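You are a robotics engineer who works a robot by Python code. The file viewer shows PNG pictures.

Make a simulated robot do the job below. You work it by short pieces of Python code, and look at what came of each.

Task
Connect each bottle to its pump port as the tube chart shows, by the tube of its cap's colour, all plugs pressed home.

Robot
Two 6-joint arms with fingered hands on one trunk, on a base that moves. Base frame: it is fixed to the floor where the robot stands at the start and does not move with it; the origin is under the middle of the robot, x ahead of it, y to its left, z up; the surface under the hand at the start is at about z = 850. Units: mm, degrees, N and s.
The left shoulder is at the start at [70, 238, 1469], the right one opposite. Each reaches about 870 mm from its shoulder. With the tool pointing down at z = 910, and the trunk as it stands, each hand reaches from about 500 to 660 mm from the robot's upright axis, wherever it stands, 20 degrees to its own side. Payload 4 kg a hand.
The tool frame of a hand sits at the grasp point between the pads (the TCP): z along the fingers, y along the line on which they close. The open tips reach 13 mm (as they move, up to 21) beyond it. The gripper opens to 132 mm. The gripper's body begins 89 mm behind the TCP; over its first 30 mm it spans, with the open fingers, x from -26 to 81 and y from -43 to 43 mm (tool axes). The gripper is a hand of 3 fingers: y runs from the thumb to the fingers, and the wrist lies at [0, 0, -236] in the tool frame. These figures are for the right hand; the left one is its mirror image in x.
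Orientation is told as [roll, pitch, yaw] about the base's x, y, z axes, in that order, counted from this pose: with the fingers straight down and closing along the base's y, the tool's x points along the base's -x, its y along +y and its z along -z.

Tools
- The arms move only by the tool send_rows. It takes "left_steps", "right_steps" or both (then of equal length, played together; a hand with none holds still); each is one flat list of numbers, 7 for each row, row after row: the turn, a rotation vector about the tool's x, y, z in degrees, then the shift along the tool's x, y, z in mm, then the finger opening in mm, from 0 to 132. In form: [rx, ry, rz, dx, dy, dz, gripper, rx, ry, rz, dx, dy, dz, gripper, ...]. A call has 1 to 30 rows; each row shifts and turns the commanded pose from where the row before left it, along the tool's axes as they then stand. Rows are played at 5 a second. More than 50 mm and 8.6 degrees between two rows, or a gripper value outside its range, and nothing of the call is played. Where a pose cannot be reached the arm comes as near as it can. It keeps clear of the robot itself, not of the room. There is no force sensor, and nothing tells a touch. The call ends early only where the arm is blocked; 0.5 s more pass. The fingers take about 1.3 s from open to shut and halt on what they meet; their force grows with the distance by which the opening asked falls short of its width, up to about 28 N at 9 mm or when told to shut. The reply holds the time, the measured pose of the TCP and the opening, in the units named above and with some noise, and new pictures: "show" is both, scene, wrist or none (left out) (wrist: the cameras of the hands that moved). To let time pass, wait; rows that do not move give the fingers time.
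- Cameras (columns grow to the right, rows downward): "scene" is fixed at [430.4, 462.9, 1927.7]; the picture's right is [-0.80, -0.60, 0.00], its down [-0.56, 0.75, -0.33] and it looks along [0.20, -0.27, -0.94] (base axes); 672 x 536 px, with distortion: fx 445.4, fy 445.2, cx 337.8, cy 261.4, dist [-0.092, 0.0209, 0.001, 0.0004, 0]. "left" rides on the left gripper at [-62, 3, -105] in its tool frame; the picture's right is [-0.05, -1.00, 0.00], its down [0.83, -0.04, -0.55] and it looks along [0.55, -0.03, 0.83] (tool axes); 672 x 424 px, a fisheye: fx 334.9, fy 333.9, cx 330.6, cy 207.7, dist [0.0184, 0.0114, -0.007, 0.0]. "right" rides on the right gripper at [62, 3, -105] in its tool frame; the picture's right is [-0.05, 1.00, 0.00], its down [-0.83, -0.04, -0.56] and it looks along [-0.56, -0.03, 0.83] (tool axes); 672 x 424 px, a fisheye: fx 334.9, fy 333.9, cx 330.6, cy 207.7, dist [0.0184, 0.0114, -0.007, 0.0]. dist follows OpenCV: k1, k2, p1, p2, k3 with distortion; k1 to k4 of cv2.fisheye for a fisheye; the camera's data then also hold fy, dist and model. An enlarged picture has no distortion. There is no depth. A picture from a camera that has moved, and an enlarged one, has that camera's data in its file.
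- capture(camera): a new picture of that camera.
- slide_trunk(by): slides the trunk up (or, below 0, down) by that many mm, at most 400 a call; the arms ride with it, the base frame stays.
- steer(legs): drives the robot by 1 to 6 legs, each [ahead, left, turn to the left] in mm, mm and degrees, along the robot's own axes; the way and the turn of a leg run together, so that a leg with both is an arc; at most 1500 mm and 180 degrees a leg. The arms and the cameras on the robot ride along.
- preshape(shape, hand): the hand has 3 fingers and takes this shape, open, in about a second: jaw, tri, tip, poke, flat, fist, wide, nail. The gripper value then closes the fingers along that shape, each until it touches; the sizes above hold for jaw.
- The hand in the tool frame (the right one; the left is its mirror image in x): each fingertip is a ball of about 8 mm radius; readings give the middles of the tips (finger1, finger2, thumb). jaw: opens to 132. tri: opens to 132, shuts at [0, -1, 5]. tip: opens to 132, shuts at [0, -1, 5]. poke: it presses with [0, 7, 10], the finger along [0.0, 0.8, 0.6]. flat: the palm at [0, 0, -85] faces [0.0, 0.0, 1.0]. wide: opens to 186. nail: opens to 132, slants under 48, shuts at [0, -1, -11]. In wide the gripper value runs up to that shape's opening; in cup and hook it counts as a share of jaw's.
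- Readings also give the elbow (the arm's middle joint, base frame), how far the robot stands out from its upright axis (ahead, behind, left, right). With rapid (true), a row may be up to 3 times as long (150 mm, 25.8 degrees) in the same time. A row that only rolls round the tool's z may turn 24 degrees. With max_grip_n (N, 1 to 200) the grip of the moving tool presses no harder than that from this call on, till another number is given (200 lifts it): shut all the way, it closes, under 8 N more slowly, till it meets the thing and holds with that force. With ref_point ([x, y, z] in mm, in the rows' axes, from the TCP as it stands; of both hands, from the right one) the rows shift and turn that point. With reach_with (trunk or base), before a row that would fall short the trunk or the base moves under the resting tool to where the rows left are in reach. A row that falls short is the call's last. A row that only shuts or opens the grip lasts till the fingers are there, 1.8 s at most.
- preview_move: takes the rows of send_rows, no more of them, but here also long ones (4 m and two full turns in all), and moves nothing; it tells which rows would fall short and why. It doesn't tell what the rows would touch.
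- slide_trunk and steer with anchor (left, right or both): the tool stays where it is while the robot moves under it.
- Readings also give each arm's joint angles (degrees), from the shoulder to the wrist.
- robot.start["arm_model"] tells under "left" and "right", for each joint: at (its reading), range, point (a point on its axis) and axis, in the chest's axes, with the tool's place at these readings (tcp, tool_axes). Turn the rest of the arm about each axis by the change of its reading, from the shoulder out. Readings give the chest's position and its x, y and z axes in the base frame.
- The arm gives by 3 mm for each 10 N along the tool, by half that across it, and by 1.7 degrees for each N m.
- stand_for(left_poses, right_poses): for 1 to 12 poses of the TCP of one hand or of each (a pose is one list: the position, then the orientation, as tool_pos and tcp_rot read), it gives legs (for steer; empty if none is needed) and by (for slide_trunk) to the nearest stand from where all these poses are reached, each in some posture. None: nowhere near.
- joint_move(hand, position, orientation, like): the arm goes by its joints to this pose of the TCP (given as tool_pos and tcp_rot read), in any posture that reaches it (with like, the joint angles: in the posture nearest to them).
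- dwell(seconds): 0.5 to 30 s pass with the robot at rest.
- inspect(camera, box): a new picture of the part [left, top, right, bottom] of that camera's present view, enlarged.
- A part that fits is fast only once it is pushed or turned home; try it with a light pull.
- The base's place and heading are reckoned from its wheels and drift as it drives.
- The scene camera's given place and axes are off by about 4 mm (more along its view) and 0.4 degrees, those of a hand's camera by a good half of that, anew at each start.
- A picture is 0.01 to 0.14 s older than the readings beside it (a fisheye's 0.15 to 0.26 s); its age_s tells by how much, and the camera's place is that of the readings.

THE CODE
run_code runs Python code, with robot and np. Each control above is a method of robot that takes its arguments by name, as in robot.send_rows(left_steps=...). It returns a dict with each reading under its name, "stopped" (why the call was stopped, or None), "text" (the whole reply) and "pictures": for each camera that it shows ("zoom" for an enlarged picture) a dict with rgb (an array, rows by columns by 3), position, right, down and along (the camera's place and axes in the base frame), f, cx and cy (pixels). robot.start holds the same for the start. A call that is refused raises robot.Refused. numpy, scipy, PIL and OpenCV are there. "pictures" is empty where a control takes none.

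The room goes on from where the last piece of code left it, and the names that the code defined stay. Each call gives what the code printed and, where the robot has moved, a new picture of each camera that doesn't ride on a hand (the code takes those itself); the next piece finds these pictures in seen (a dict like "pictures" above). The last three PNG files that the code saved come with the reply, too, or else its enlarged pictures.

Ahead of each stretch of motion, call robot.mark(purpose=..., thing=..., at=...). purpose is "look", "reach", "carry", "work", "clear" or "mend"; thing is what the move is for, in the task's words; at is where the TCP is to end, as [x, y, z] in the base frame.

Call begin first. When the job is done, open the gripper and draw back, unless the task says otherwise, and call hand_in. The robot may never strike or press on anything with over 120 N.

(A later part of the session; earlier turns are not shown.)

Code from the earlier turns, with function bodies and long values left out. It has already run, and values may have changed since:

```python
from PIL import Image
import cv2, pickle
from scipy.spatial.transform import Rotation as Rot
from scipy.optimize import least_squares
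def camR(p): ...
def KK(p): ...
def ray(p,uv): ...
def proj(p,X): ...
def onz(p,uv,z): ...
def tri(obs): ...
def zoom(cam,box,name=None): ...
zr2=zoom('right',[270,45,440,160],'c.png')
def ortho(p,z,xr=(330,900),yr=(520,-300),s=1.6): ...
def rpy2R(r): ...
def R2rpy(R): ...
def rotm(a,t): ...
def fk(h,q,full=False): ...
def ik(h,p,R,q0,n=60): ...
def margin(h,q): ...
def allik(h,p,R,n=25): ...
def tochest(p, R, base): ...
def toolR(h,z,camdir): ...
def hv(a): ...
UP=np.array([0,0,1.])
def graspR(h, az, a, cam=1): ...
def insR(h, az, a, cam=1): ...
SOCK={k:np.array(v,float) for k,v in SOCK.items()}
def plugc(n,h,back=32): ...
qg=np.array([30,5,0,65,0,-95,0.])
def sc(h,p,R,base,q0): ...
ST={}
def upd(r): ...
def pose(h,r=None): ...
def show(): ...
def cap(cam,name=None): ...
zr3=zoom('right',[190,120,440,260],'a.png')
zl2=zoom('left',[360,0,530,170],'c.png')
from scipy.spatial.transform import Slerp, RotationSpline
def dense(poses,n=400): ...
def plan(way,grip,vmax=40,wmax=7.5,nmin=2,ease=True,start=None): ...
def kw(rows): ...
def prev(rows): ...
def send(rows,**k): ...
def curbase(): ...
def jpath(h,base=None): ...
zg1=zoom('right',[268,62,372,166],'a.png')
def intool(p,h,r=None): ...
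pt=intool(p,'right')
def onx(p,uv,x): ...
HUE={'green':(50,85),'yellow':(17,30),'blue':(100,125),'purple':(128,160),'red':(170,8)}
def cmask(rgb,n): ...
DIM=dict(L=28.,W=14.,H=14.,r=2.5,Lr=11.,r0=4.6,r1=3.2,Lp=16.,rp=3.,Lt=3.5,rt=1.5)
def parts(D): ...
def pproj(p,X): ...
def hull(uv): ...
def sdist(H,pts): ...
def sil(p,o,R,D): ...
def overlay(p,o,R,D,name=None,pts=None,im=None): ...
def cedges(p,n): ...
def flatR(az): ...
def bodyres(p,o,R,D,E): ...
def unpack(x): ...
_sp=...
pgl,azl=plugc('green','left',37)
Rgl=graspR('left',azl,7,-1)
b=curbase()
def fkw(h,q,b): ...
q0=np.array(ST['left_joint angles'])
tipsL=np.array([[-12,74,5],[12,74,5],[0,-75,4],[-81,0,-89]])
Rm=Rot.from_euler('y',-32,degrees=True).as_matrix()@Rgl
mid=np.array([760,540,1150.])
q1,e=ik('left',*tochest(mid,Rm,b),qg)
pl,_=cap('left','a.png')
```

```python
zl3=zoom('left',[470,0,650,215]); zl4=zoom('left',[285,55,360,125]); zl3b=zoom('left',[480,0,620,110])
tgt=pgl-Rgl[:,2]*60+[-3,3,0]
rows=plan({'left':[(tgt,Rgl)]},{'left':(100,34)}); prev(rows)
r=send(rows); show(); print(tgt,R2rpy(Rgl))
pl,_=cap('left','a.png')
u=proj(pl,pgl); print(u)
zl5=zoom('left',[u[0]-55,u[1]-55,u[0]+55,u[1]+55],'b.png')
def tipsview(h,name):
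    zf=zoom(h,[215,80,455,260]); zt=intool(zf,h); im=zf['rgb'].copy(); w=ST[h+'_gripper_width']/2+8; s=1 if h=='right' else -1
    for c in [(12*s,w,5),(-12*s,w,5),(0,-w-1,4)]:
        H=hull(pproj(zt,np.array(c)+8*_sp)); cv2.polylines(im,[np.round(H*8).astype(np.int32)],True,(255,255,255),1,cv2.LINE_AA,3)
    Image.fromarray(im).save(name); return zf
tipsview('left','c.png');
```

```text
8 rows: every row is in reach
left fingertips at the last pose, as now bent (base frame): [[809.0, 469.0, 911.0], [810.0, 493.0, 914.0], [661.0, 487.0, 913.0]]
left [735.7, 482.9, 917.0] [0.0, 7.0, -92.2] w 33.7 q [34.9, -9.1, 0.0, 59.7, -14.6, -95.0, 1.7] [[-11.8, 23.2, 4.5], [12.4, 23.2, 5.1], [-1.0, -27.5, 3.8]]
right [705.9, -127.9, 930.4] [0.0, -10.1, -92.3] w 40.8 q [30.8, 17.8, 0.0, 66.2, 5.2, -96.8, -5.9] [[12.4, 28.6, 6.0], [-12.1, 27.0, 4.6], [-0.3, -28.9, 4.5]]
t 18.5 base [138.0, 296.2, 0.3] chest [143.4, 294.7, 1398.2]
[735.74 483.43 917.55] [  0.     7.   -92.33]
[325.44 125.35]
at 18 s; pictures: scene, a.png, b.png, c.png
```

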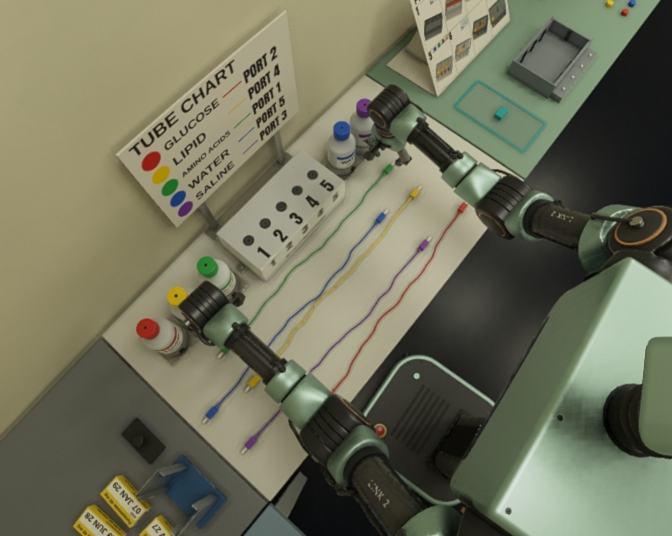

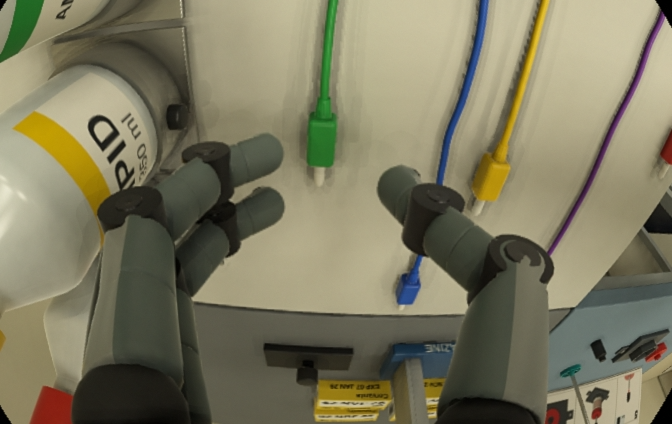

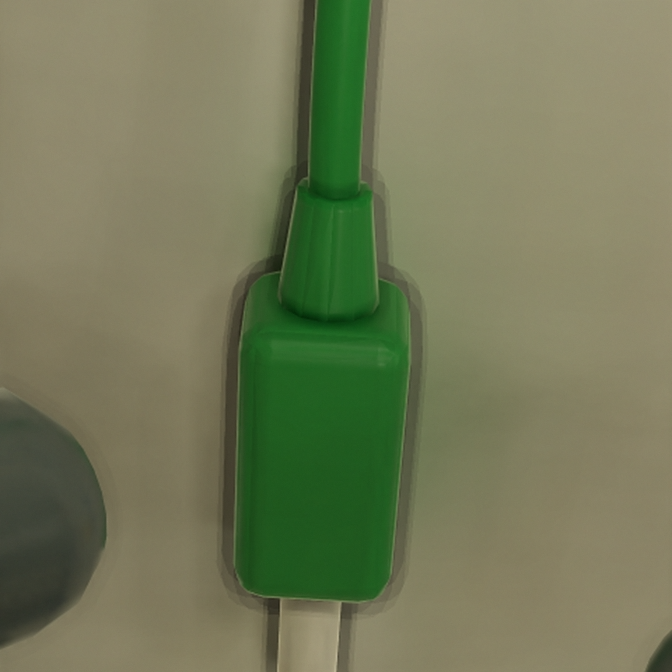

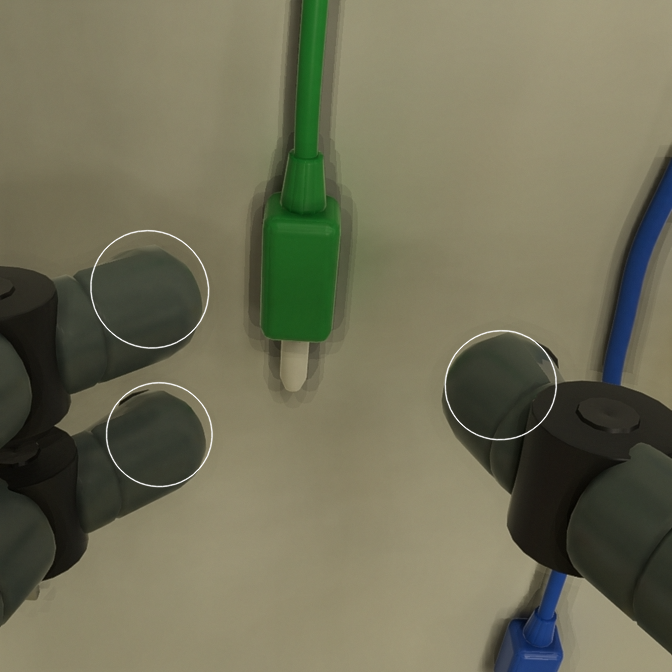

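```python
DIM.update(L=27.4,W=14.7,H=14.7,r=2.7,Lr=10.,r0=4.6,r1=3.0,Lp=16.,rp=2.95,Lt=3.5,rt=1.4)
def fitflat(views,n,x0,z=None,D=None,free=(),verbose=True):
    D0=dict(D or DIM); EE=[cedges(p,n)[0] for p in views]
    def un(x):
        D=dict(D0); D.update(zip(free,x[4:])); return np.array([x[0],x[1],x[2] if z is None else z]),flatR(x[3]),D
    x=np.r_[x0,[D0[k] for k in free]]
    for thr in (1.0,0.35,0.1,0.03):
        o,R,D=un(x); sel=[]
        for p,E in zip(views,EE):
            px=p['f']/np.linalg.norm(o-p['position']); sel.append(E[np.abs(bodyres(p,o,R,D,E))<max(2.0,thr*px*10)])
        f=lambda x: np.concatenate([bodyres(p,*un(x),E) for p,E in zip(views,sel)])
        s=least_squares(f,x,loss='soft_l1',f_scale=1.0); x=s.x
    o,R,D=un(x)
    if verbose: print(n,'front',o,'az',round(x[3],2),'rms',round(np.std(s.fun),2),[len(e) for e in sel],{k:round(D[k],2) for k in free})
    return o,R,D,sel
o,R,D,sel=fitflat([zl5,zl3b],'green',[738,510,858,88],free=('L','W','H','r'))
overlay(zl5,o,R,D,'a.png',sel[0]); overlay(zl3b,o,R,D,'b.png',sel[1])
zl6=zoom('left',[455,130,545,220])
o,R,D,sel=fitflat([zl6,zl3b],'yellow',[635,530,858,88],free=('L','W','H','r'))
o,R,D,sel=fitflat([zl6,zl3b,zl2],'yellow',[635,530,858,88])
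o,R,D,sel=fitflat([zl5],'green',[738,510,858,88])
o,R,D,sel=fitflat([zg1],'green',[701,-149,858,-93])
o,R,D,sel=fitflat([zg1,zr2],'green',[701,-149,858,-93])
```

```text
green front [742.17 516.73 853.49] az 86.7 rms 1.12 [280, 42] {'L': np.float64(34.38), 'W': np.float64(15.68), 'H': np.float64(6.53), 'r': np.float64(3.78)}
yellow front [638.61 533.25 856.64] az 86.16 rms 1.01 [262, 71] {'L': np.float64(29.65), 'W': np.float64(16.63), 'H': np.float64(17.68), 'r': np.float64(5.45)}
yellow front [638.2  531.85 857.34] az 87.05 rms 0.8 [122, 104, 74] {}
green front [741.72 509.12 859.8 ] az 86.85 rms 0.85 [329] {}
green front [ 700.62 -149.21  858.02] az -93.24 rms 0.77 [331] {}
green front [ 700.62 -149.18  858.08] az -93.24 rms 0.79 [331, 8] {}
at 18 s; pictures: a.png, b.png
```

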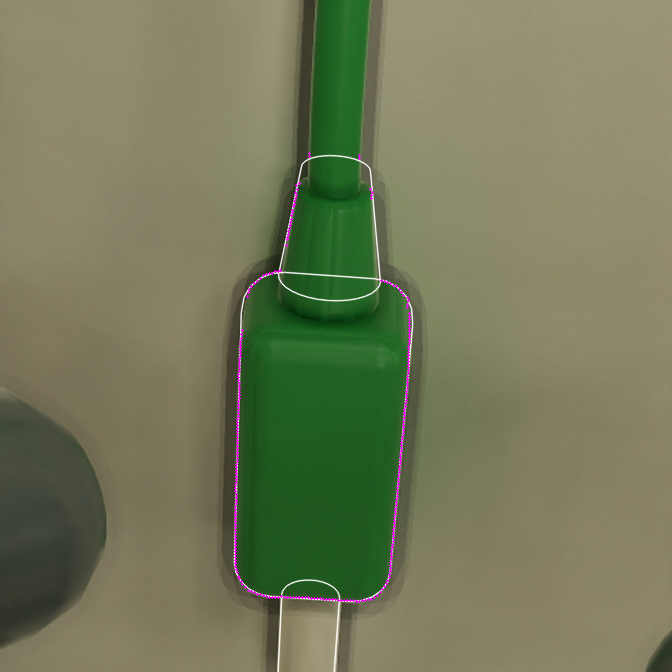

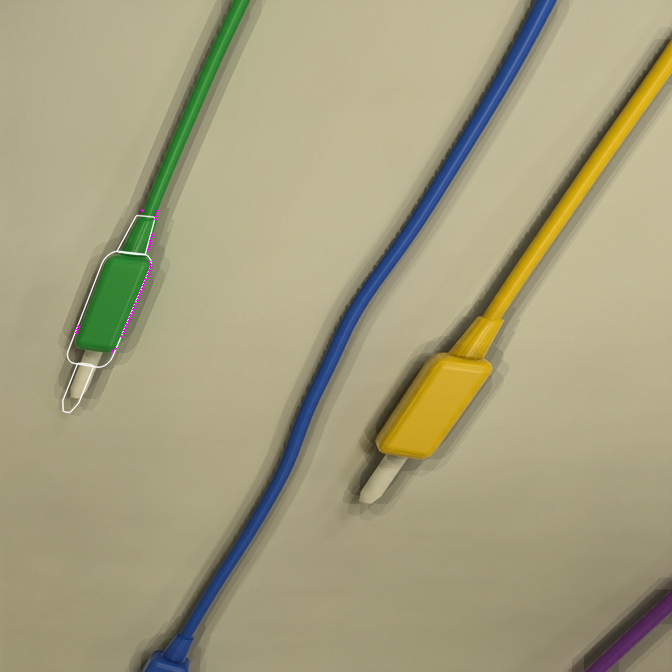

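```python
for n,vs,x0 in (('green',[zl5,zl3b],[741,509,859,87]),('yellow',[zl6,zl3b,zl2],[638,532,858,87])):
    obs=[]
    for v in vs:
        o,R,D,sel=fitflat([v],n,x0); obs.append((v,pproj(v,(o-R[:,0]*14)[None])[0]))
    print('  tri',tri(obs))
CORR={'right':(2.0,0.6,0),'left':(0.7,-1.1,0)}
def fix(p,h):
    q=dict(p); a,b_,c=CORR[h]; q['position']=p['position']+a*p['right']+b_*p['down']+c*p['along']; return q
A_=6; BACK=22.; ZTCP=866.0
def graspose(h,o,R):
    az=np.degrees(np.arctan2(R[1,0],R[0,0])); Rg=graspR(h,az,A_,-1)
    c=o-R[:,0]*BACK; p=c-Rg[:,2]*4.5+Rg[:,1]*0.5; p[2]=ZTCP; return p,Rg
zg1=zoom('right',[268,62,372,166]); zl5=zoom('left',[270,85,380,195])
G={}
for h,v,x0 in (('left',zl5,[741,509,859,87]),('right',zg1,[701,-149,858,-93])):
    o,R,D,sel=fitflat([fix(v,h)],'green',x0); G[h]=graspose(h,o,R); print(h,G[h][0],R2rpy(G[h][1]))
```

```text
green front [741.72 509.12 859.8 ] az 86.85 rms 0.85 [329] {}
green front [741.22 511.09 855.28] az 86.39 rms 0.69 [100] {}
  tri (array([740.66, 497.09, 856.21]), array([0.4, 0.4]))
yellow front [640.76 529.47 860.92] az 86.9 rms 0.7 [250] {}
yellow front [638.92 531.17 862.14] az 87.09 rms 0.36 [113] {}
yellow front [638.21 530.59 858.08] az 86.77 rms 0.52 [94] {}
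  tri (array([637.72, 517.33, 858.43]), array([0.63, 0.42, 0.59]))
green front [741.03 508.28 859.05] az 86.87 rms 0.81 [333] {}
left [740.31 485.81 866.  ] [  0.     6.   -93.13]
green front [ 704.82 -149.43  857.22] az -93.38 rms 0.84 [332] {}
right [ 706.64 -127.03  866.  ] [  0.    -6.   -93.38]
at 18 s; pictures: 066_zoom.png, 067_zoom.png
```

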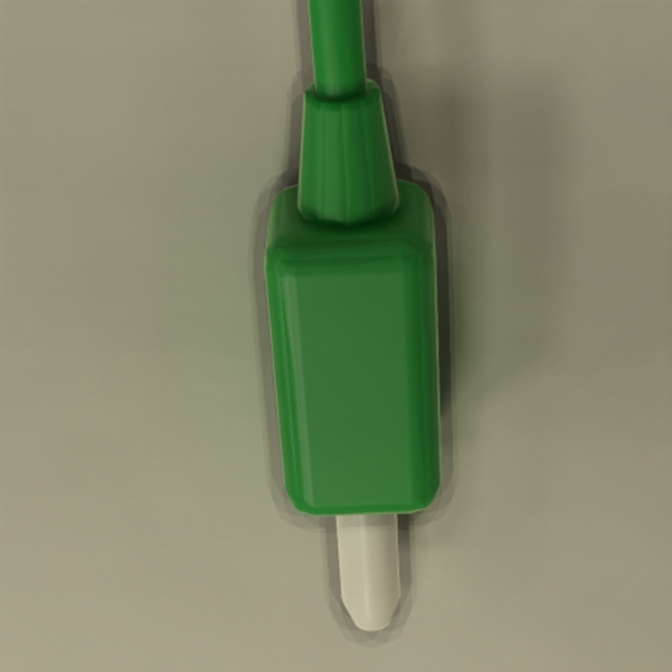

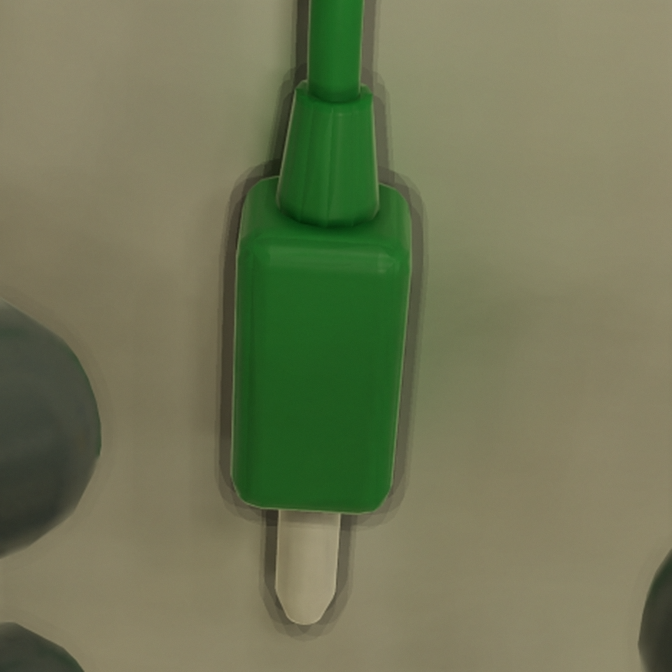

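```python
for h,p in (('right',zg1),('left',zl5)):
    q=intool(p,h); print(h,q['position'],(camR(q)*1000).ravel())
    q=intool(robot.start['pictures'][h],h,robot.start); print(h,q['position'],(camR(q)*1000).ravel())
q=pt; print(q['position'],(camR(q)*1000).ravel())
q=intool(zr3,'right',{'right_tool_pos':[750.0,199.9,1072.2],'right_tcp_rot':[-0.1,0.1,0.1]}); print(q['position'],(camR(q)*1000).ravel())
q=intool(zl3,'left',{'left_tool_pos':[760.2,540.4,1150.5],'left_tcp_rot':[32.2,7.1,-88.2]}); print(q['position'],(camR(q)*1000).ravel())
```

```text
right [  61.57    5.43 -104.72] [ -55.3   998.47    0.17 -831.52  -45.96 -553.6  -552.74  -30.75  832.79]
right [  62.68    4.4  -104.59] [ -51.91  998.65    2.08 -829.81  -41.98 -556.47 -555.63  -30.62  830.86]
left [ -61.41    3.34 -105.67] [ -51.8  -998.66    1.23  829.53  -43.72 -556.75  556.06  -27.82  830.68]
left [ -62.11    4.49 -105.8 ] [ -50.47 -998.73    0.05  830.83  -42.01 -554.94  554.24  -27.97  831.89]
[  62.34    3.41 -103.94] [ -53.55  998.56    2.09 -829.77  -43.33 -556.42 -555.53  -31.53  830.9 ]
[  62.38    2.32 -105.2 ] [ -51.47  998.67   -2.14 -830.49  -43.99 -555.29 -554.65  -26.8   831.65]
[ -61.73    3.85 -104.08] [ -52.32 -998.63   -0.02  830.96  -43.53 -554.63  553.87  -29.03  832.1 ]
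at 18 s; pictures: none, as the robot has not moved
```

```python
CORR={'right':np.zeros(3),'left':np.zeros(3)}
def tcam(p,h):
    s=1 if h=='right' else -1; q=dict(p)
    q['right']=np.array([-.0523,s*.9986,0]); q['down']=np.array([-s*.8304,-.0435,-.5555]); q['along']=np.array([-s*.5547,-.029,.8315])
    q['position']=np.array([62.*s,3.2,-105])+CORR[h]@np.array([q['right'],q['down'],q['along']]); return q
def wcam(p,h,P=None):
    q=tcam(p,h); P,R=P or pose(h); q['position']=P+R@q['position']
    for k in('right','down','along'): q[k]=R@q[k]
    return q
def tipsview(h,name=None,tips=None,box=(215,80,455,260)):
    zf=zoom(h,box); zt=tcam(zf,h); im=zf['rgb'].copy()
    for c in (tips or ST[h+'_fingertips']):
        H=hull(pproj(zt,np.array(c)+8*_sp)); cv2.polylines(im,[np.round(H*8).astype(np.int32)],True,(255,255,255),1,cv2.LINE_AA,3)
    if name: Image.fromarray(im).save(name)
    return zf
tipsview('right','a.png',[(12,28.3,5),(-12,28.3,5),(0,-29,4)]); tipsview('left','b.png',[(-12,24.6,5),(12,24.6,5),(0,-25.6,4)]);
```

```text
at 18 s; pictures: a.png, b.png
```

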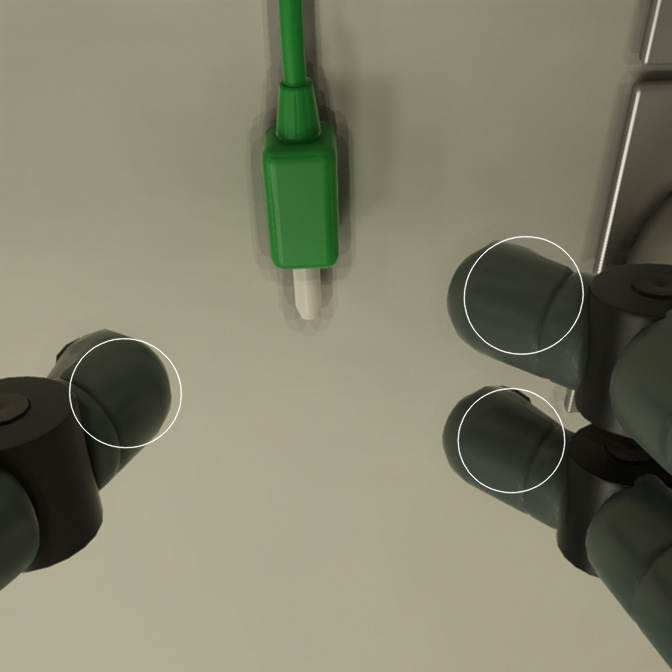

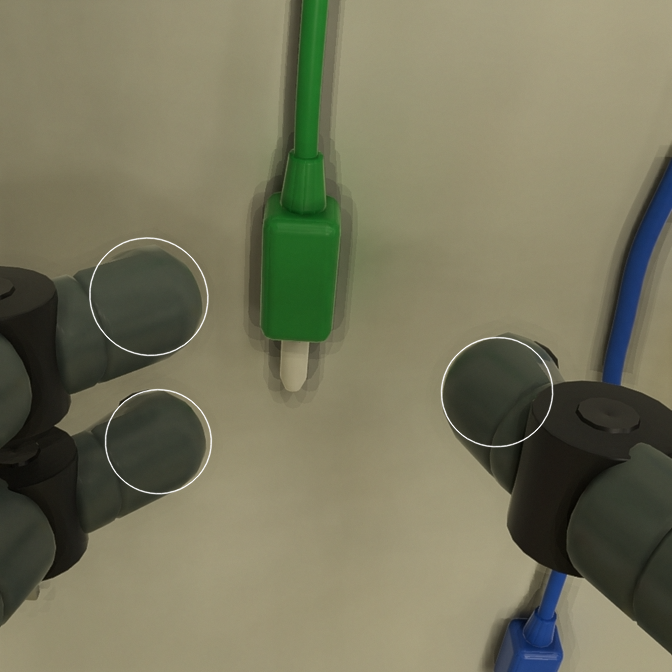

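```python
CORR={'right':np.array([1.9,0,0]),'left':np.array([0.35,-0.3,0])}
G={}
for h,v,x0 in (('left',zl5,[741,509,859,87]),('right',zg1,[704,-149,858,-93])):
    o,R,D,sel=fitflat([wcam(v,h)],'green',x0); G[h]=graspose(h,o,R); print(h,G[h][0],R2rpy(G[h][1]))
rows=plan({h:[G[h]] for h in G},{'left':34,'right':(38,34)},vmax=20)
r=send(rows); show()
def closeview(h,name=None): return zoom(h,[265,115,395,245],name)
zc={h:closeview(h,n) for h,n in(('left','a.png'),('right','b.png'))}
for h in G:
    p,R=G[h]; az=np.degrees(np.arctan2(*( (R[:,0]*(1 if h=='left' else -1))[[1,0]])))
    o,Rp,D,sel=fitflat([wcam(zc[h],h)],'green',np.r_[(p+hv(az)*22)[:2],858,az]); P,Rt=pose(h); print(' in tool',Rt.T@(o-P),Rt.T@Rp[:,0])
```

```text
green front [740.99 508.15 858.69] az 86.9 rms 0.8 [333] {}
left [740.27 485.69 866.  ] [  0.    6.  -93.1]
green front [ 702.76 -148.82  857.23] az -93.21 rms 0.85 [332] {}
right [ 704.52 -126.41  866.  ] [  0.    -6.   -93.21]
left [740.2, 486.3, 866.2] [0.1, 6.1, -93.0] w 33.5 q [37.2, -7.5, 0.0, 47.0, -12.1, -84.4, 2.7] [[-11.5, 24.7, 5.5], [12.0, 24.1, 5.3], [0.3, -26.0, 3.8]]
right [706.3, -127.3, 867.5] [-0.2, -5.9, -93.2] w 33.4 q [32.0, 17.4, 0.0, 52.8, 8.9, -85.3, -6.7] [[11.9, 25.6, 4.3], [-11.9, 24.7, 4.2], [-0.4, -26.2, 4.5]]
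t 20.6 base [138.0, 296.2, 0.3] chest [143.2, 294.7, 1398.2]
green front [741.58 508.72 858.81] az 86.89 rms 0.93 [371] {}
 in tool [21.55  0.19  9.73] [0.99 0.   0.11]
green front [ 704.51 -149.64  858.18] az -93.4 rms 0.92 [365] {}
 in tool [-21.33  -0.5   11.57] [-0.99 -0.    0.1 ]
at 21 s; pictures: scene, a.png, b.png
```

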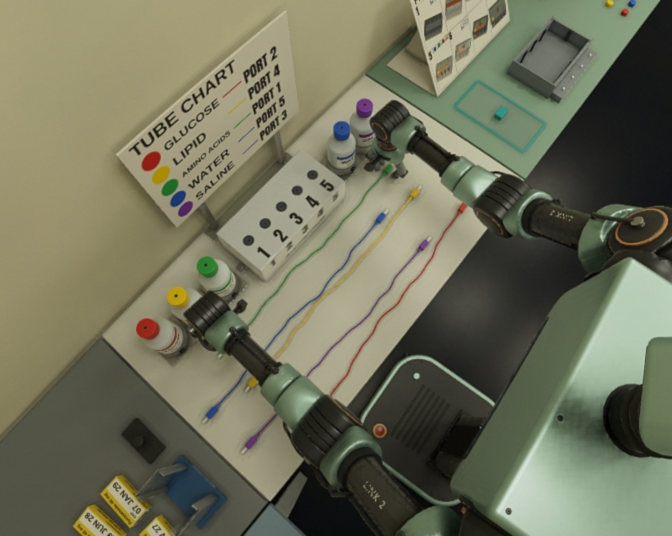

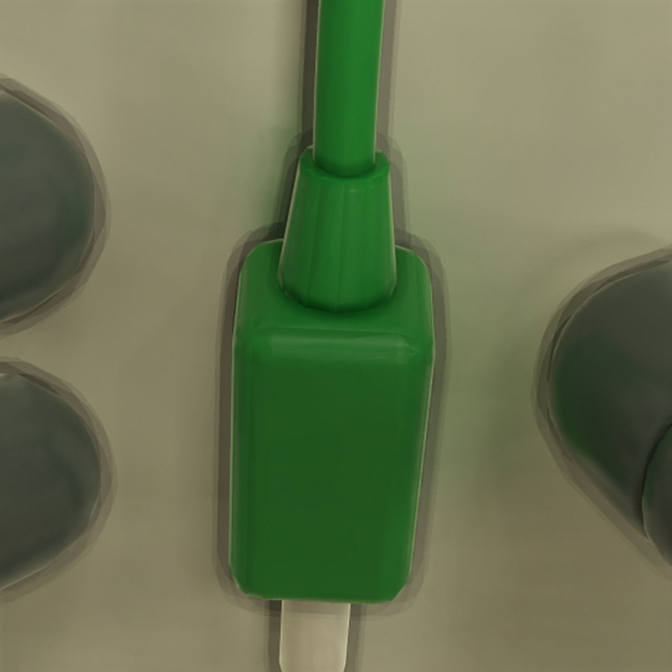

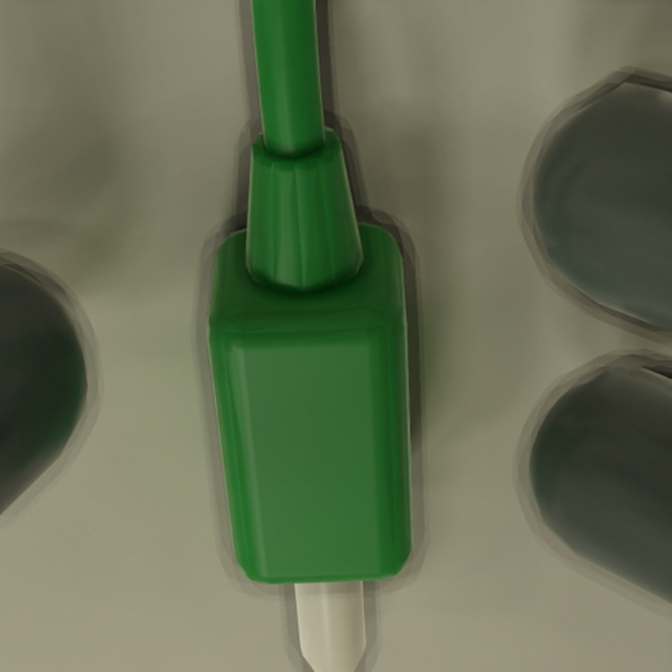

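```python
rows={'left':np.array([[0,0,0,0,0,0.6,30],[0,0,0,0,0,0,0]],float),'right':np.array([[0,0,0,0.2,0,2.0,30],[0,0,0,0,0,0,0]],float)}
r=send(rows); show()
def closeview(h,name=None): return zoom(h,[255,115,405,265],name)
zc={h:closeview(h,n) for h,n in(('left','a.png'),('right','b.png'))}
```

```text
left [740.4, 485.7, 865.8] [0.1, 6.1, -93.0] w 18.2 q [37.2, -7.5, 0.0, 46.9, -12.1, -84.3, 2.7] [[-12.0, 11.8, 3.1], [12.0, 14.8, 4.6], [-0.1, -10.2, 0.3]]
right [706.3, -126.0, 865.0] [-0.1, -5.9, -93.2] w 12.1 q [32.0, 17.3, 0.0, 52.4, 8.8, -84.9, -6.7] [[12.8, 8.8, 4.0], [-12.2, 15.6, 5.3], [0.5, -16.9, 4.2]]
t 22.3 base [138.0, 296.2, 0.3] chest [143.0, 294.7, 1398.3]
at 22 s; pictures: scene, a.png, b.png
```

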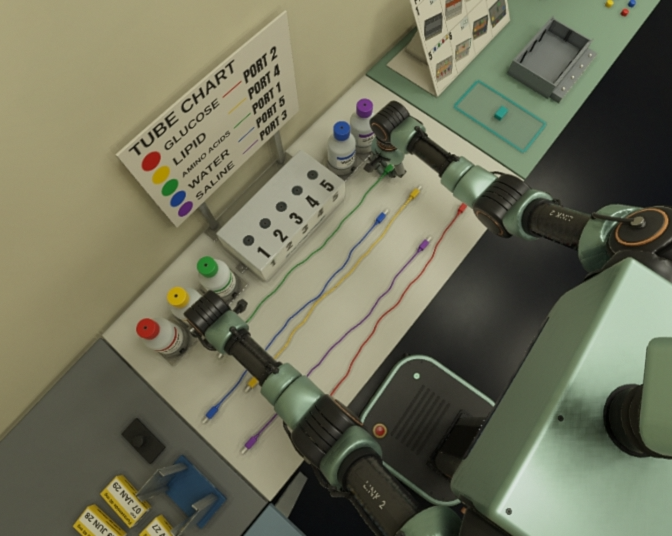

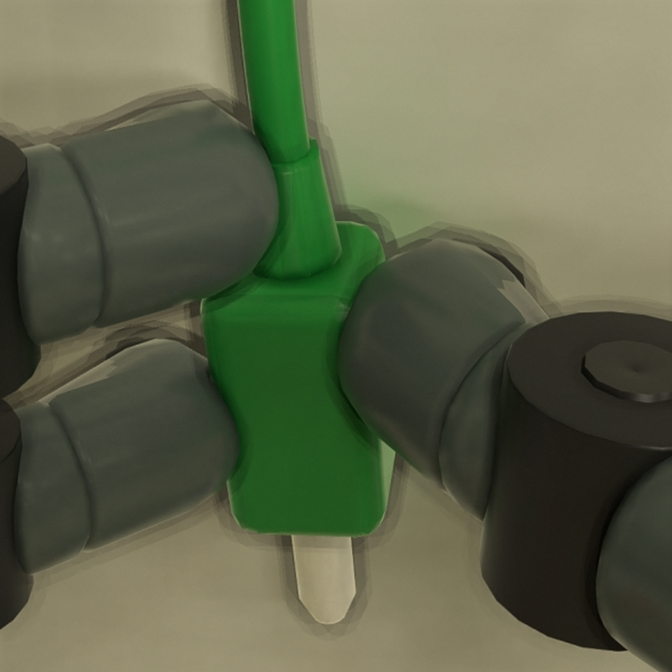

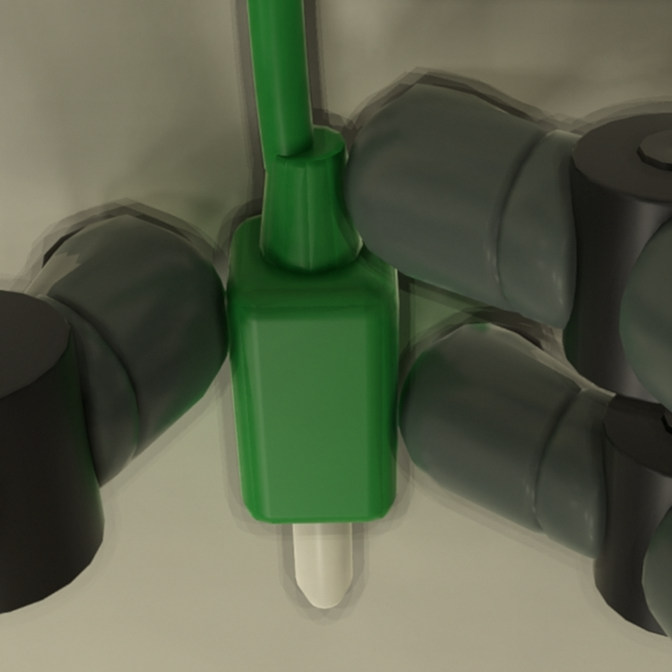

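```python
robot.mark(purpose='mend',thing='green tube, left plug',at=[740,486,865])
r=send({'left':np.array([[0,0,0,0,0,0,30]],float)}); show()
h='left'; zc[h]=closeview(h,'a.png')
o,Rp,D,sel=fitflat([wcam(zc[h],h)],'green',np.r_[741,508,858,87]); P,Rt=pose(h); print(' in tool',Rt.T@(o-P),Rt.T@Rp[:,0])
overlay(wcam(zc[h],h),o,Rp,D,'b.png',sel[0]);
```

```text
left [740.0, 485.8, 865.5] [0.1, 6.1, -93.0] w 30.2 q [37.2, -7.5, 0.0, 46.9, -12.1, -84.4, 2.7] [[-11.7, 23.0, 3.7], [12.6, 22.6, 5.3], [0.5, -24.1, 3.8]]
right [706.0, -126.4, 864.8] [-0.1, -5.9, -93.2] w 11.3 q [32.1, 17.4, 0.0, 52.3, 8.8, -84.9, -6.8] [[12.0, 8.5, 4.6], [-11.7, 12.2, 4.0], [-0.1, -13.7, 3.3]]
t 23.6 base [137.9, 296.2, 0.3] chest [142.9, 294.8, 1398.2]
green front [741.66 508.44 858.35] az 92.58 rms 0.75 [318] {}
 in tool [21.8   0.46  9.52] [ 0.99 -0.1   0.11]
at 24 s; pictures: scene, a.png, b.png
```

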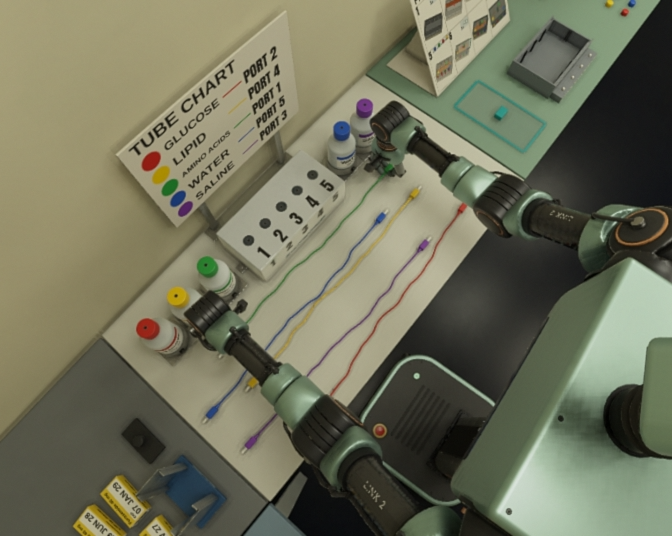

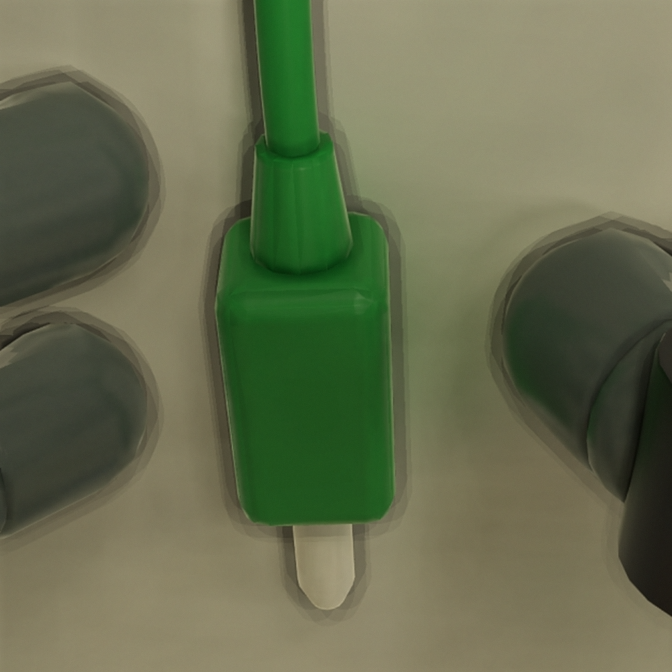

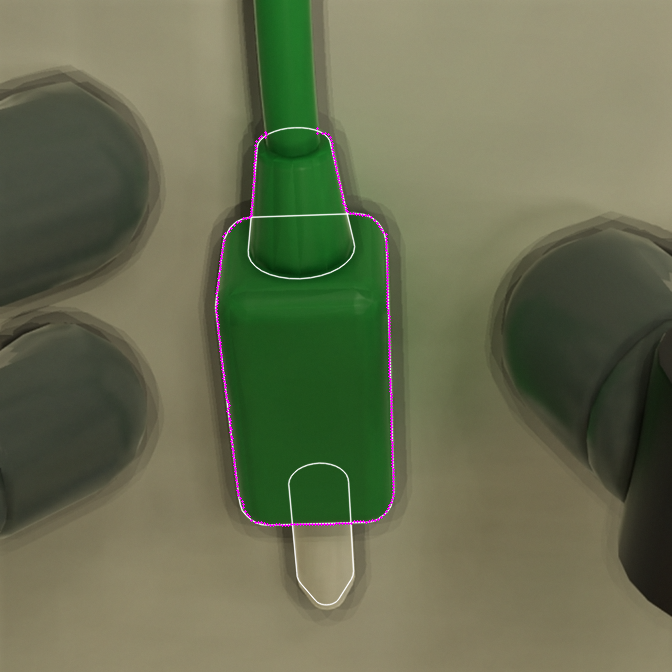

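```python
A_=5; ZTCP=863.6; BACK=21.5
Gl=graspose('left',o,Rp); print(Gl[0],R2rpy(Gl[1]))
rows=plan({'left':[Gl]},{'left':24},nmin=2)
rows['left']=np.vstack([rows['left'],[0,0,0,0,0,0,0]])
r=send(rows,max_grip_n=6); show()
zc={h:closeview(h,n) for h,n in(('left','a.png'),('right','b.png'))}
```

```text
[743.15 486.59 863.6 ] [ -0.     5.   -87.42]
left [744.2, 486.6, 864.2] [0.2, 5.1, -87.6] w 10.6 q [39.0, -6.8, 0.0, 43.8, -10.4, -83.4, 8.0] [[-12.0, 11.2, 5.5], [12.5, 13.3, 5.4], [-0.2, -14.1, 3.9]]
right [706.0, -126.4, 864.9] [-0.1, -5.9, -93.2] w 11.3 q [32.1, 17.4, 0.0, 52.3, 8.8, -84.9, -6.8] [[12.0, 8.5, 4.6], [-11.7, 12.2, 4.0], [-0.1, -13.7, 3.3]]
t 25.4 base [138.0, 296.2, 0.3] chest [142.8, 294.6, 1398.2]
at 26 s; pictures: scene, a.png, b.png
```

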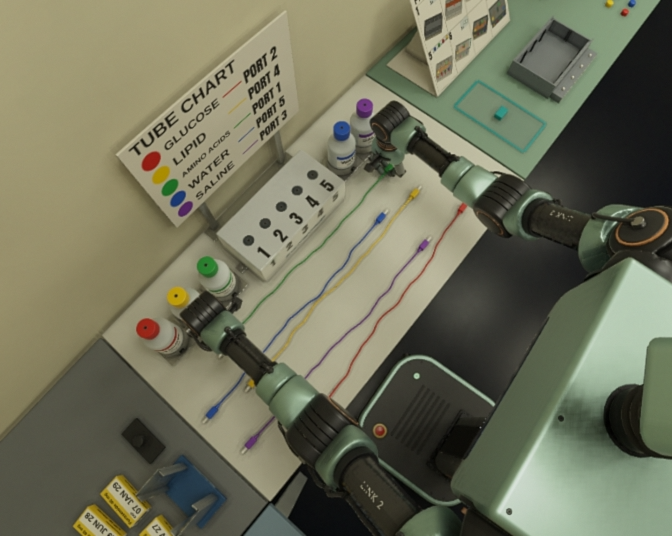

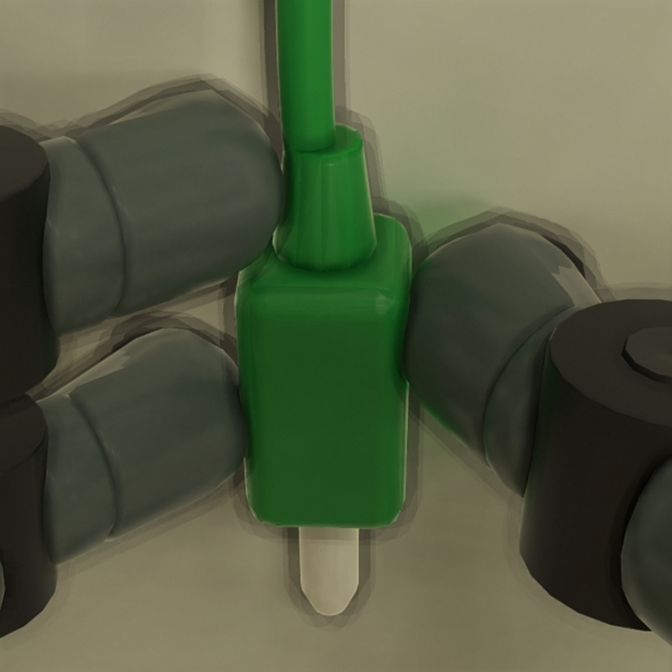

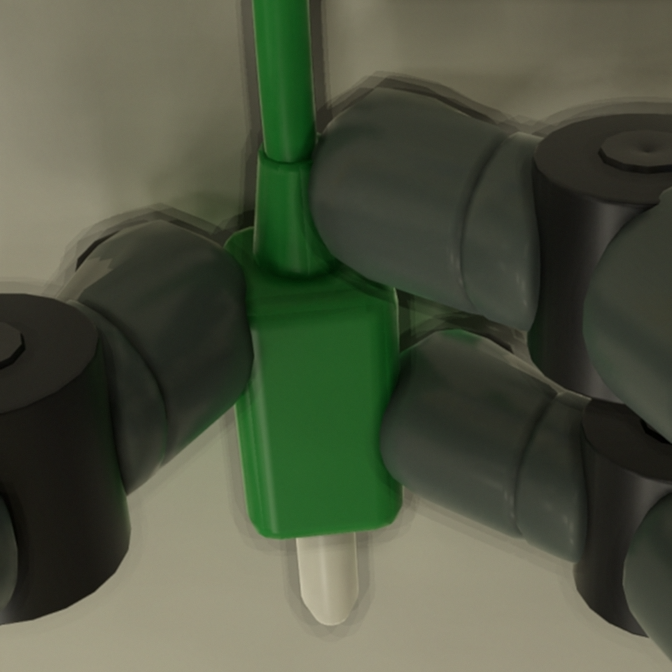

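```python
def fingerdist(pt,tips,E):
    dm=np.full(len(E),1e9)
    for c in tips:
        c=np.array(c,float); s=np.sign(c[1]); X=np.vstack([c+8.6*_sp[::3],c+[0,s*16,-15]+9.5*_sp[::3]])
        dm=np.minimum(dm,sdist(hull(pproj(pt,X)),E))
    return dm
def pinedges(p,o,R,D,rng_=7):
    S=sil(p,o,R,D); H=S[2]; pts=[];N=[]
    for a,b_ in zip(H,np.roll(H,-1,0)):
        L=np.linalg.norm(b_-a)
        if L<1e-3: continue
        n=np.array([(b_-a)[1],-(b_-a)[0]])/L
        if n@(a-H.mean(0))<0: n=-n
        for t in np.arange(0.5*min(L,3),L,3): pts.append(a+(b_-a)*t/L); N.append(n)
    pts=np.array(pts);N=np.array(N); k=(sdist(S[0],pts)>6)&(pts.min(1)>10)&(pts[:,0]<p['rgb'].shape[1]-10)&(pts[:,1]<p['rgb'].shape[0]-10); pts=pts[k];N=N[k]
    if len(pts)==0: return pts
    s=np.arange(-rng_,rng_+.01,0.25); Gd=pts[:,None,:]+s[None,:,None]*N[:,None,:]
    V=cv2.remap(cv2.GaussianBlur(p['rgb'].astype(np.float32).mean(2),(0,0),0.8),Gd[...,0].astype(np.float32),Gd[...,1].astype(np.float32),cv2.INTER_LINEAR)
    g=np.maximum(V[:,:-4]-V[:,4:],0); sm=s[2:-2]; i=g.argmax(1); ok=g.max(1)>3
    w=g**4*(np.abs(sm[None]-sm[i][:,None])<1.6); off=(w*sm).sum(1)/(w.sum(1)+1e-9)
    return (pts+N*off[:,None])[ok]
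def nominal(h,a=None,back=21.5,z=7.0):
    a=np.radians(A_ if a is None else a); s=1 if h=='left' else -1
    u=np.array([s*np.cos(a),0,np.sin(a)]); v=np.array([0,1.,0]); return np.array([0,-0.5,z])+u*back,np.c_[u,v,np.cross(u,v)]
def fithand(h,z,n,init=None,name=None,pitch_sd=1.0,tips=None,verbose=True):
    pt=tcam(z,h); o0,R0_=init or nominal(h); tips=tips or ST[h+'_fingertips']
    E=cedges(pt,n)[0]; E=E[fingerdist(pt,tips,E)>2]; px=pt['f']/135
    def un(x): return o0+x[:3],R0_@Rot.from_euler('xyz',x[3:],degrees=True).as_matrix()
    x=np.zeros(6); PE=np.zeros((0,2))
    for it,thr in enumerate((4,2,1,0.6,0.35,0.3)):
        o,R=un(x); S=sil(pt,o,R,DIM); r_=bodyres(pt,o,R,DIM,E)
        sel=E[(np.abs(r_)<thr*px)&((sdist(S[0],E)<thr*px+1)|(it>=2))]
        if it>=1: PE=pinedges(pt,o,R,DIM,[0,12,8,5,4,4][it])
        def f(x):
            o,R=un(x); S=sil(pt,o,R,DIM)
            return np.r_[np.minimum(sdist(S[0],sel),sdist(S[1],sel)),1.5*sdist(S[2],PE) if len(PE) else [],x[4]/pitch_sd*4,x[3]/20*3,x[5]/20*3,x[2]/3*3]
        s=least_squares(f,x,loss='soft_l1',f_scale=1.0); x=s.x
    o,R=un(x)
    if name: overlay(pt,o,R,DIM,name,np.vstack([sel,PE]))
    if verbose: print(h,'front',o,'axis',R[:,0].round(3),'tip',o+R[:,0]*DIM['Lp'],'d(roll,pitch,yaw)',x[3:],'rms',np.std(s.fun).round(2),len(sel),len(PE))
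    return o,R
def handzoom(h): return zoom(h,[268,135,392,259])
HP={}
for h,n,a in(('left','a.png',5),('right','b.png',6)):
    HP[h]=fithand(h,handzoom(h),'green',nominal(h,a),n)
```

```text
left front [21.77 -0.51  8.6 ] axis [ 1.   -0.06  0.05] tip [37.73 -1.44  9.4 ] d(roll,pitch,yaw) [ 3.9   2.14 -3.36] rms 1.3 222 81
right front [-22.66  -0.92   7.9 ] axis [-1.    0.    0.03] tip [-38.65  -0.92   8.39] d(roll,pitch,yaw) [-7.03 -4.23  0.01] rms 1.51 191 85
at 26 s; pictures: a.png, b.png
```

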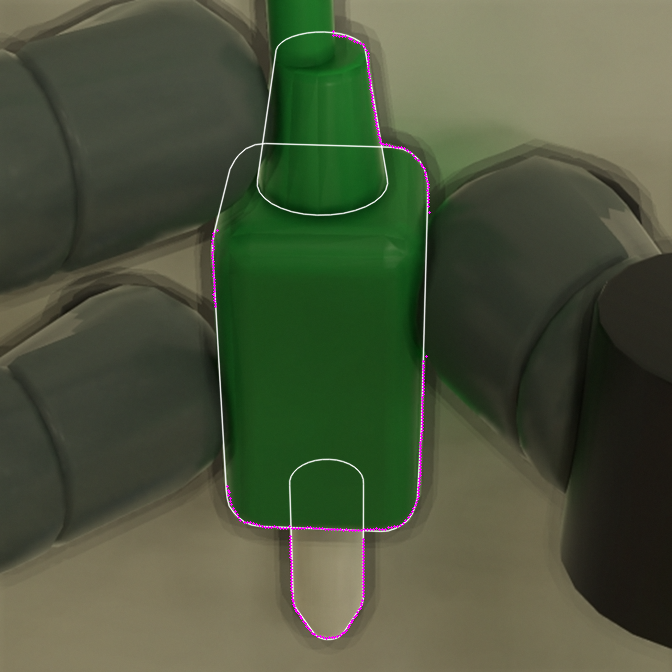

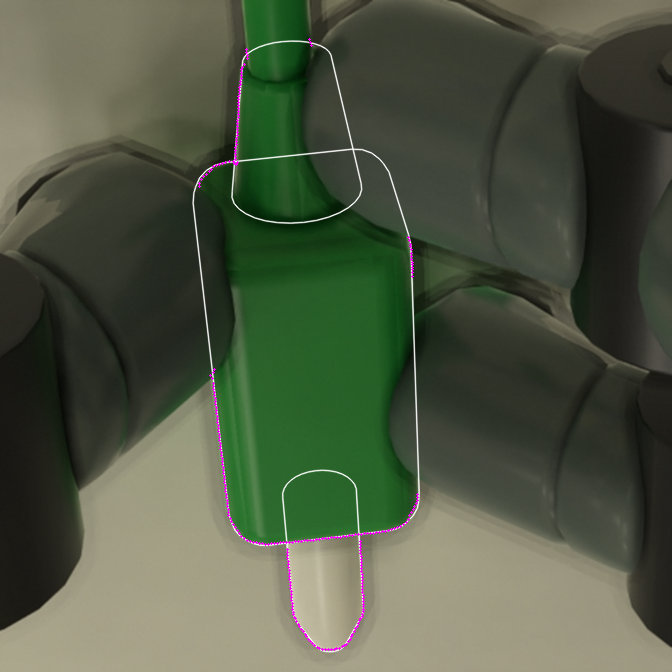

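```python
def handspheres(h,w=14):
    s=1 if h=='right' else -1; S=[]; e=w/2+8
    for x,sg in((12,1),(-12,1),(0,-1)):
        ch=np.array([[x,sg*e,5],[x,sg*(e+15),-13],[x,sg*(0.6*e+35),-44],[x,sg*30,-92]],float)
        for a,b_,r0,r1 in zip(ch[:-1],ch[1:],(8,10,11),(10,11,11)):
            for t in(0,.33,.66): S.append(np.r_[a+(b_-a)*t,r0+(r1-r0)*t])
    for z in(-112,-135):
        for y in(-18,0,18): S.append([0,y,z,28])
    for z in(-165,-200,-236): S.append([0,0,z,45])
    S.append([s*66,3,-112,21]); S.append([s*42,3,-125,14])
    return np.array(S)
TH=np.radians(-3.05); EX=np.array([np.cos(TH),np.sin(TH),0]); EY=np.array([-np.sin(TH),np.cos(TH),0])
def sbox(P,c,hf):
    d=P-c; q=np.abs(np.c_[d@EX,d@EY,d[:,2]])-hf; return np.linalg.norm(np.maximum(q,0),axis=1)+np.minimum(q.max(1),0)
def scyl(P,c,r,z0,z1):
    q=np.c_[np.linalg.norm(P[:,:2]-c[:2],axis=1)-r,np.abs(P[:,2]-(z0+z1)/2)-(z1-z0)/2]; return np.linalg.norm(np.maximum(q,0),axis=1)+np.minimum(q.max(1),0)
DONE=[]
def envd(P):
    d={'table':P[:,2]-850,'pump':sbox(P,np.r_[SOCK[3][:2]-3*EX[:2],895],np.array([76,157,45])),
       'chart':sbox(P,np.r_[SOCK[3][:2]+140*EX[:2],1150],np.array([22,200,300])),'wall':160-(P-SOCK[3])@EX,'magazine':sbox(P,np.array([600,790,930]),np.array([70,50,80]))}
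    for n in HUE: d[n]=np.minimum(scyl(P,SOCK[n],36,850,975),scyl(P,SOCK[n],22,850,1015))
    for k in DONE: d['plug %s'%k]=scyl(P,SOCK[k],9,SOCK[k][2],SOCK[k][2]+45)
    return d
def clear(w=14,skip=0,held=True):
    W={}
    for h,(P,R) in plan.last.items():
        S=handspheres(h,w)
        if held: S=np.vstack([S,np.r_[HP[h][0]+HP[h][1][:,0]*13,3]])
        W[h]=[(P[i]+R[i].apply(S[:,:3]),S[:,3]) for i in range(len(P))]; best={}
        for i,(X,r_) in enumerate(W[h]):
            if i<skip: continue
            for k,v in envd(X).items():
                m=(v-r_).min()
                if k not in best or m<best[k][0]: best[k]=(round(float(m)),i)
        print(h,{k:v for k,v in best.items() if v[0]<40})
    if len(W)==2:
        print('hands apart',min(round((np.linalg.norm(a[0][:,None]-b_[0][None],axis=2)-a[1][:,None]-b_[1][None]).min()) for a,b_ in zip(W['left'],W['right'])))
def align(a,b_):
    v=np.cross(a,b_); s=np.linalg.norm(v); return np.eye(3) if s<1e-9 else Rot.from_rotvec(v/s*np.arctan2(s,a@b_)).as_matrix()
def withpitch(h,o,R,a):
    u=R[:,0].copy(); u[2]=np.sin(np.radians(a)); u/=np.linalg.norm(u); c=o-R[:,0]*6; return c+u*6,align(R[:,0],u)@R
def inspose(h,sock,az,gap):
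    o,Rp=HP[h]; R=insR(h,az,5,-1); R=align(R@Rp[:,0],-UP)@R
    return np.array(sock)+UP*gap-R@(o+Rp[:,0]*DIM['Lp']),R
def between(Ra,Rb,t): return Slerp([0,1],Rot.from_matrix([Ra,Rb]))(t).as_matrix()
HP['left']=withpitch('left',*HP['left'],4.5); HP['right']=withpitch('right',*HP['right'],4.5)
El=inspose('left',SOCK['green'],-30,22); Er=inspose('right',SOCK[1],30,22)
(pl_,Rl_),(pr_,Rr_)=pose('left'),pose('right')
way={'left':[(pl_+[-6,-8,55],between(Rl_,El[1],.08)),(np.array([750,440,1040.]),between(Rl_,El[1],.62)),El],
     'right':[(pr_+[-6,20,55],between(Rr_,Er[1],.08)),(np.array([720,110,1010.]),between(Rr_,Er[1],.62)),Er]}
rows=plan(way,{'left':0,'right':0},vmax=32,wmax=6.5); prev(rows); clear(skip=2)
print(np.c_[jpath('left'),jpath('right')]); print(El[0],R2rpy(El[1]),Er[0],R2rpy(Er[1]))
```

```text
20 rows: right hand would fall short: row 20 (row 20: the arm would meet the robot's body; short by 11.0 mm and 2.0 degrees; the last pose is in reach with the trunk moved by 50.0 mm; with reach_with the robot looks for a place from which the rows are in reach)
left fingertips at the last pose, as now bent (base frame): [[855.0, 393.0, 1086.0], [855.0, 396.0, 1062.0], [841.0, 373.0, 1073.0]]
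right fingertips at the last pose, as now bent (base frame): [[849.0, 259.0, 1014.0], [849.0, 254.0, 990.0], [836.0, 276.0, 1002.0]]
left {'table': (35, 2), 'green': (16, 18), 'yellow': (25, 2)}
right {'table': (36, 2), 'pump': (22, 19), 'blue': (37, 2)}
hands apart 90
[[ 41.  -7.  40. -10. -82.   8.   0.  33.  17.  50.   9. -84.  -7.   0.]
 [ 38.  -7.  46.  -9. -85.   8.   0.  31.  18.  55.  11. -86.  -6.   0.]
 [ 35.  -7.  57.  -7. -89.   8.   0.  29.  20.  63.  16. -91.  -3.   0.]
 [ 32.  -6.  67.  -3. -94.   9.   0.  26.  22.  71.  22. -95.   1.   0.]
 [ 29.  -5.  75.   1. -97.  11.   0.  24.  24.  78.  28. -97.   6.   0.]
 [ 27.  -4.  81.   6. -98.  14.   0.  21.  25.  84.  34. -97.  12.   0.]
 [ 25.  -2.  87.  11. -98.  17.   0.  19.  27.  89.  39. -95.  17.   0.]
 [ 23.  -1.  91.  17. -96.  20.   0.  16.  27.  93.  44. -92.  22.   0.]
 [ 21.   1.  94.  22. -93.  24.   0.  13.  27.  97.  47. -88.  27.   0.]
 [ 18.   3.  97.  27. -89.  27.   0.  11.  26. 100.  49. -83.  30.   0.]
 [ 16.   4.  99.  31. -84.  30.   0.   9.  23. 101.  49. -78.  33.   0.]
 [ 14.   5. 100.  35. -79.  32.   0.   7.  20. 102.  49. -72.  34.   0.]
 [ 12.   5. 100.  38. -72.  33.   0.   6.  16. 102.  48. -67.  35.   0.]
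 [ 11.   5.  99.  41. -66.  33.   0.   5.  12. 100.  48. -61.  34.   0.]
 [ 11.   4.  98.  43. -60.  33.   0.   5.   7.  98.  48. -56.  32.   0.]
 [ 11.   3.  95.  46. -54.  32.   0.   6.   3.  94.  50. -49.  29.   0.]
 [ 11.   1.  93.  49. -48.  30.   0.   7.  -1.  88.  53. -43.  24.   0.]
 [ 12.  -0.  89.  54. -42.  27.   0.   9.  -4.  82.  59. -36.  17.   0.]
 [ 13.  -2.  85.  59. -36.  22.   0.  12.  -7.  74.  70. -30.   6.   0.]
 [ 15.  -4.  81.  65. -32.  16.   0.  15.  -9.  66.  84. -27.  -7.   0.]
 [ 15.  -5.  79.  69. -30.  13.   0.  17. -10.  62.  92. -25. -15.   0.]]
[ 844.3   385.52 1075.37] [ 36.74 -84.39 -66.6 ] [ 839.43  263.81 1001.21] [  -0.07   85.51 -150.07]
at 26 s; pictures: scene
```

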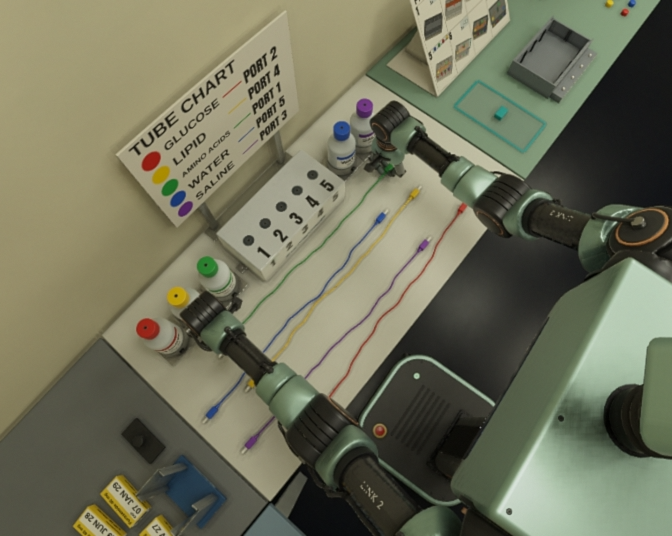

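```python
for azr in (36,40):
    El=inspose('left',SOCK['green'],-30,22); Er=inspose('right',SOCK[1],azr,22)
    El2=inspose('left',SOCK['green'],-30,-20); Er2=inspose('right',SOCK[1]+[0,6,0],azr,-20)
    way={'left':[(pl_+[-6,-8,55],between(Rl_,El[1],.08)),(np.array([750,440,1045.]),between(Rl_,El[1],.62)),El],
     'right':[(pr_+[-6,20,55],between(Rr_,Er[1],.08)),(np.array([720,110,1010.]),between(Rr_,Er[1],.62)),Er]}
    r2=plan({'left':[El2],'right':[Er2]},{'left':0,'right':0},start={'left':El,'right':Er})
    rows=plan(way,{'left':0,'right':0},vmax=32,wmax=6.5); prev({h:np.vstack([rows[h],r2[h]]) for h in rows}); clear(skip=2)
    print(jpath('right')[-1])
```

```text
22 rows: every row is in reach
left fingertips at the last pose, as now bent (base frame): [[855.0, 393.0, 1044.0], [855.0, 396.0, 1021.0], [841.0, 373.0, 1031.0]]
right fingertips at the last pose, as now bent (base frame): [[850.0, 266.0, 972.0], [850.0, 260.0, 949.0], [835.0, 281.0, 961.0]]
left {'table': (35, 2), 'green': (17, 18), 'yellow': (25, 2)}
right {'table': (36, 2), 'pump': (22, 19), 'blue': (36, 2)}
hands apart 93
[ 20.  -7.  59.  92. -32. -14.   0.]
22 rows: every row is in reach
left fingertips at the last pose, as now bent (base frame): [[855.0, 393.0, 1044.0], [855.0, 396.0, 1021.0], [841.0, 373.0, 1031.0]]
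right fingertips at the last pose, as now bent (base frame): [[850.0, 267.0, 972.0], [851.0, 261.0, 948.0], [834.0, 281.0, 960.0]]
left {'table': (35, 2), 'green': (17, 18), 'yellow': (25, 2)}
right {'table': (36, 2), 'pump': (22, 19), 'blue': (36, 2)}
hands apart 94
[ 22.  -6.  56.  93. -37. -14.   0.]
at 26 s; pictures: scene
```

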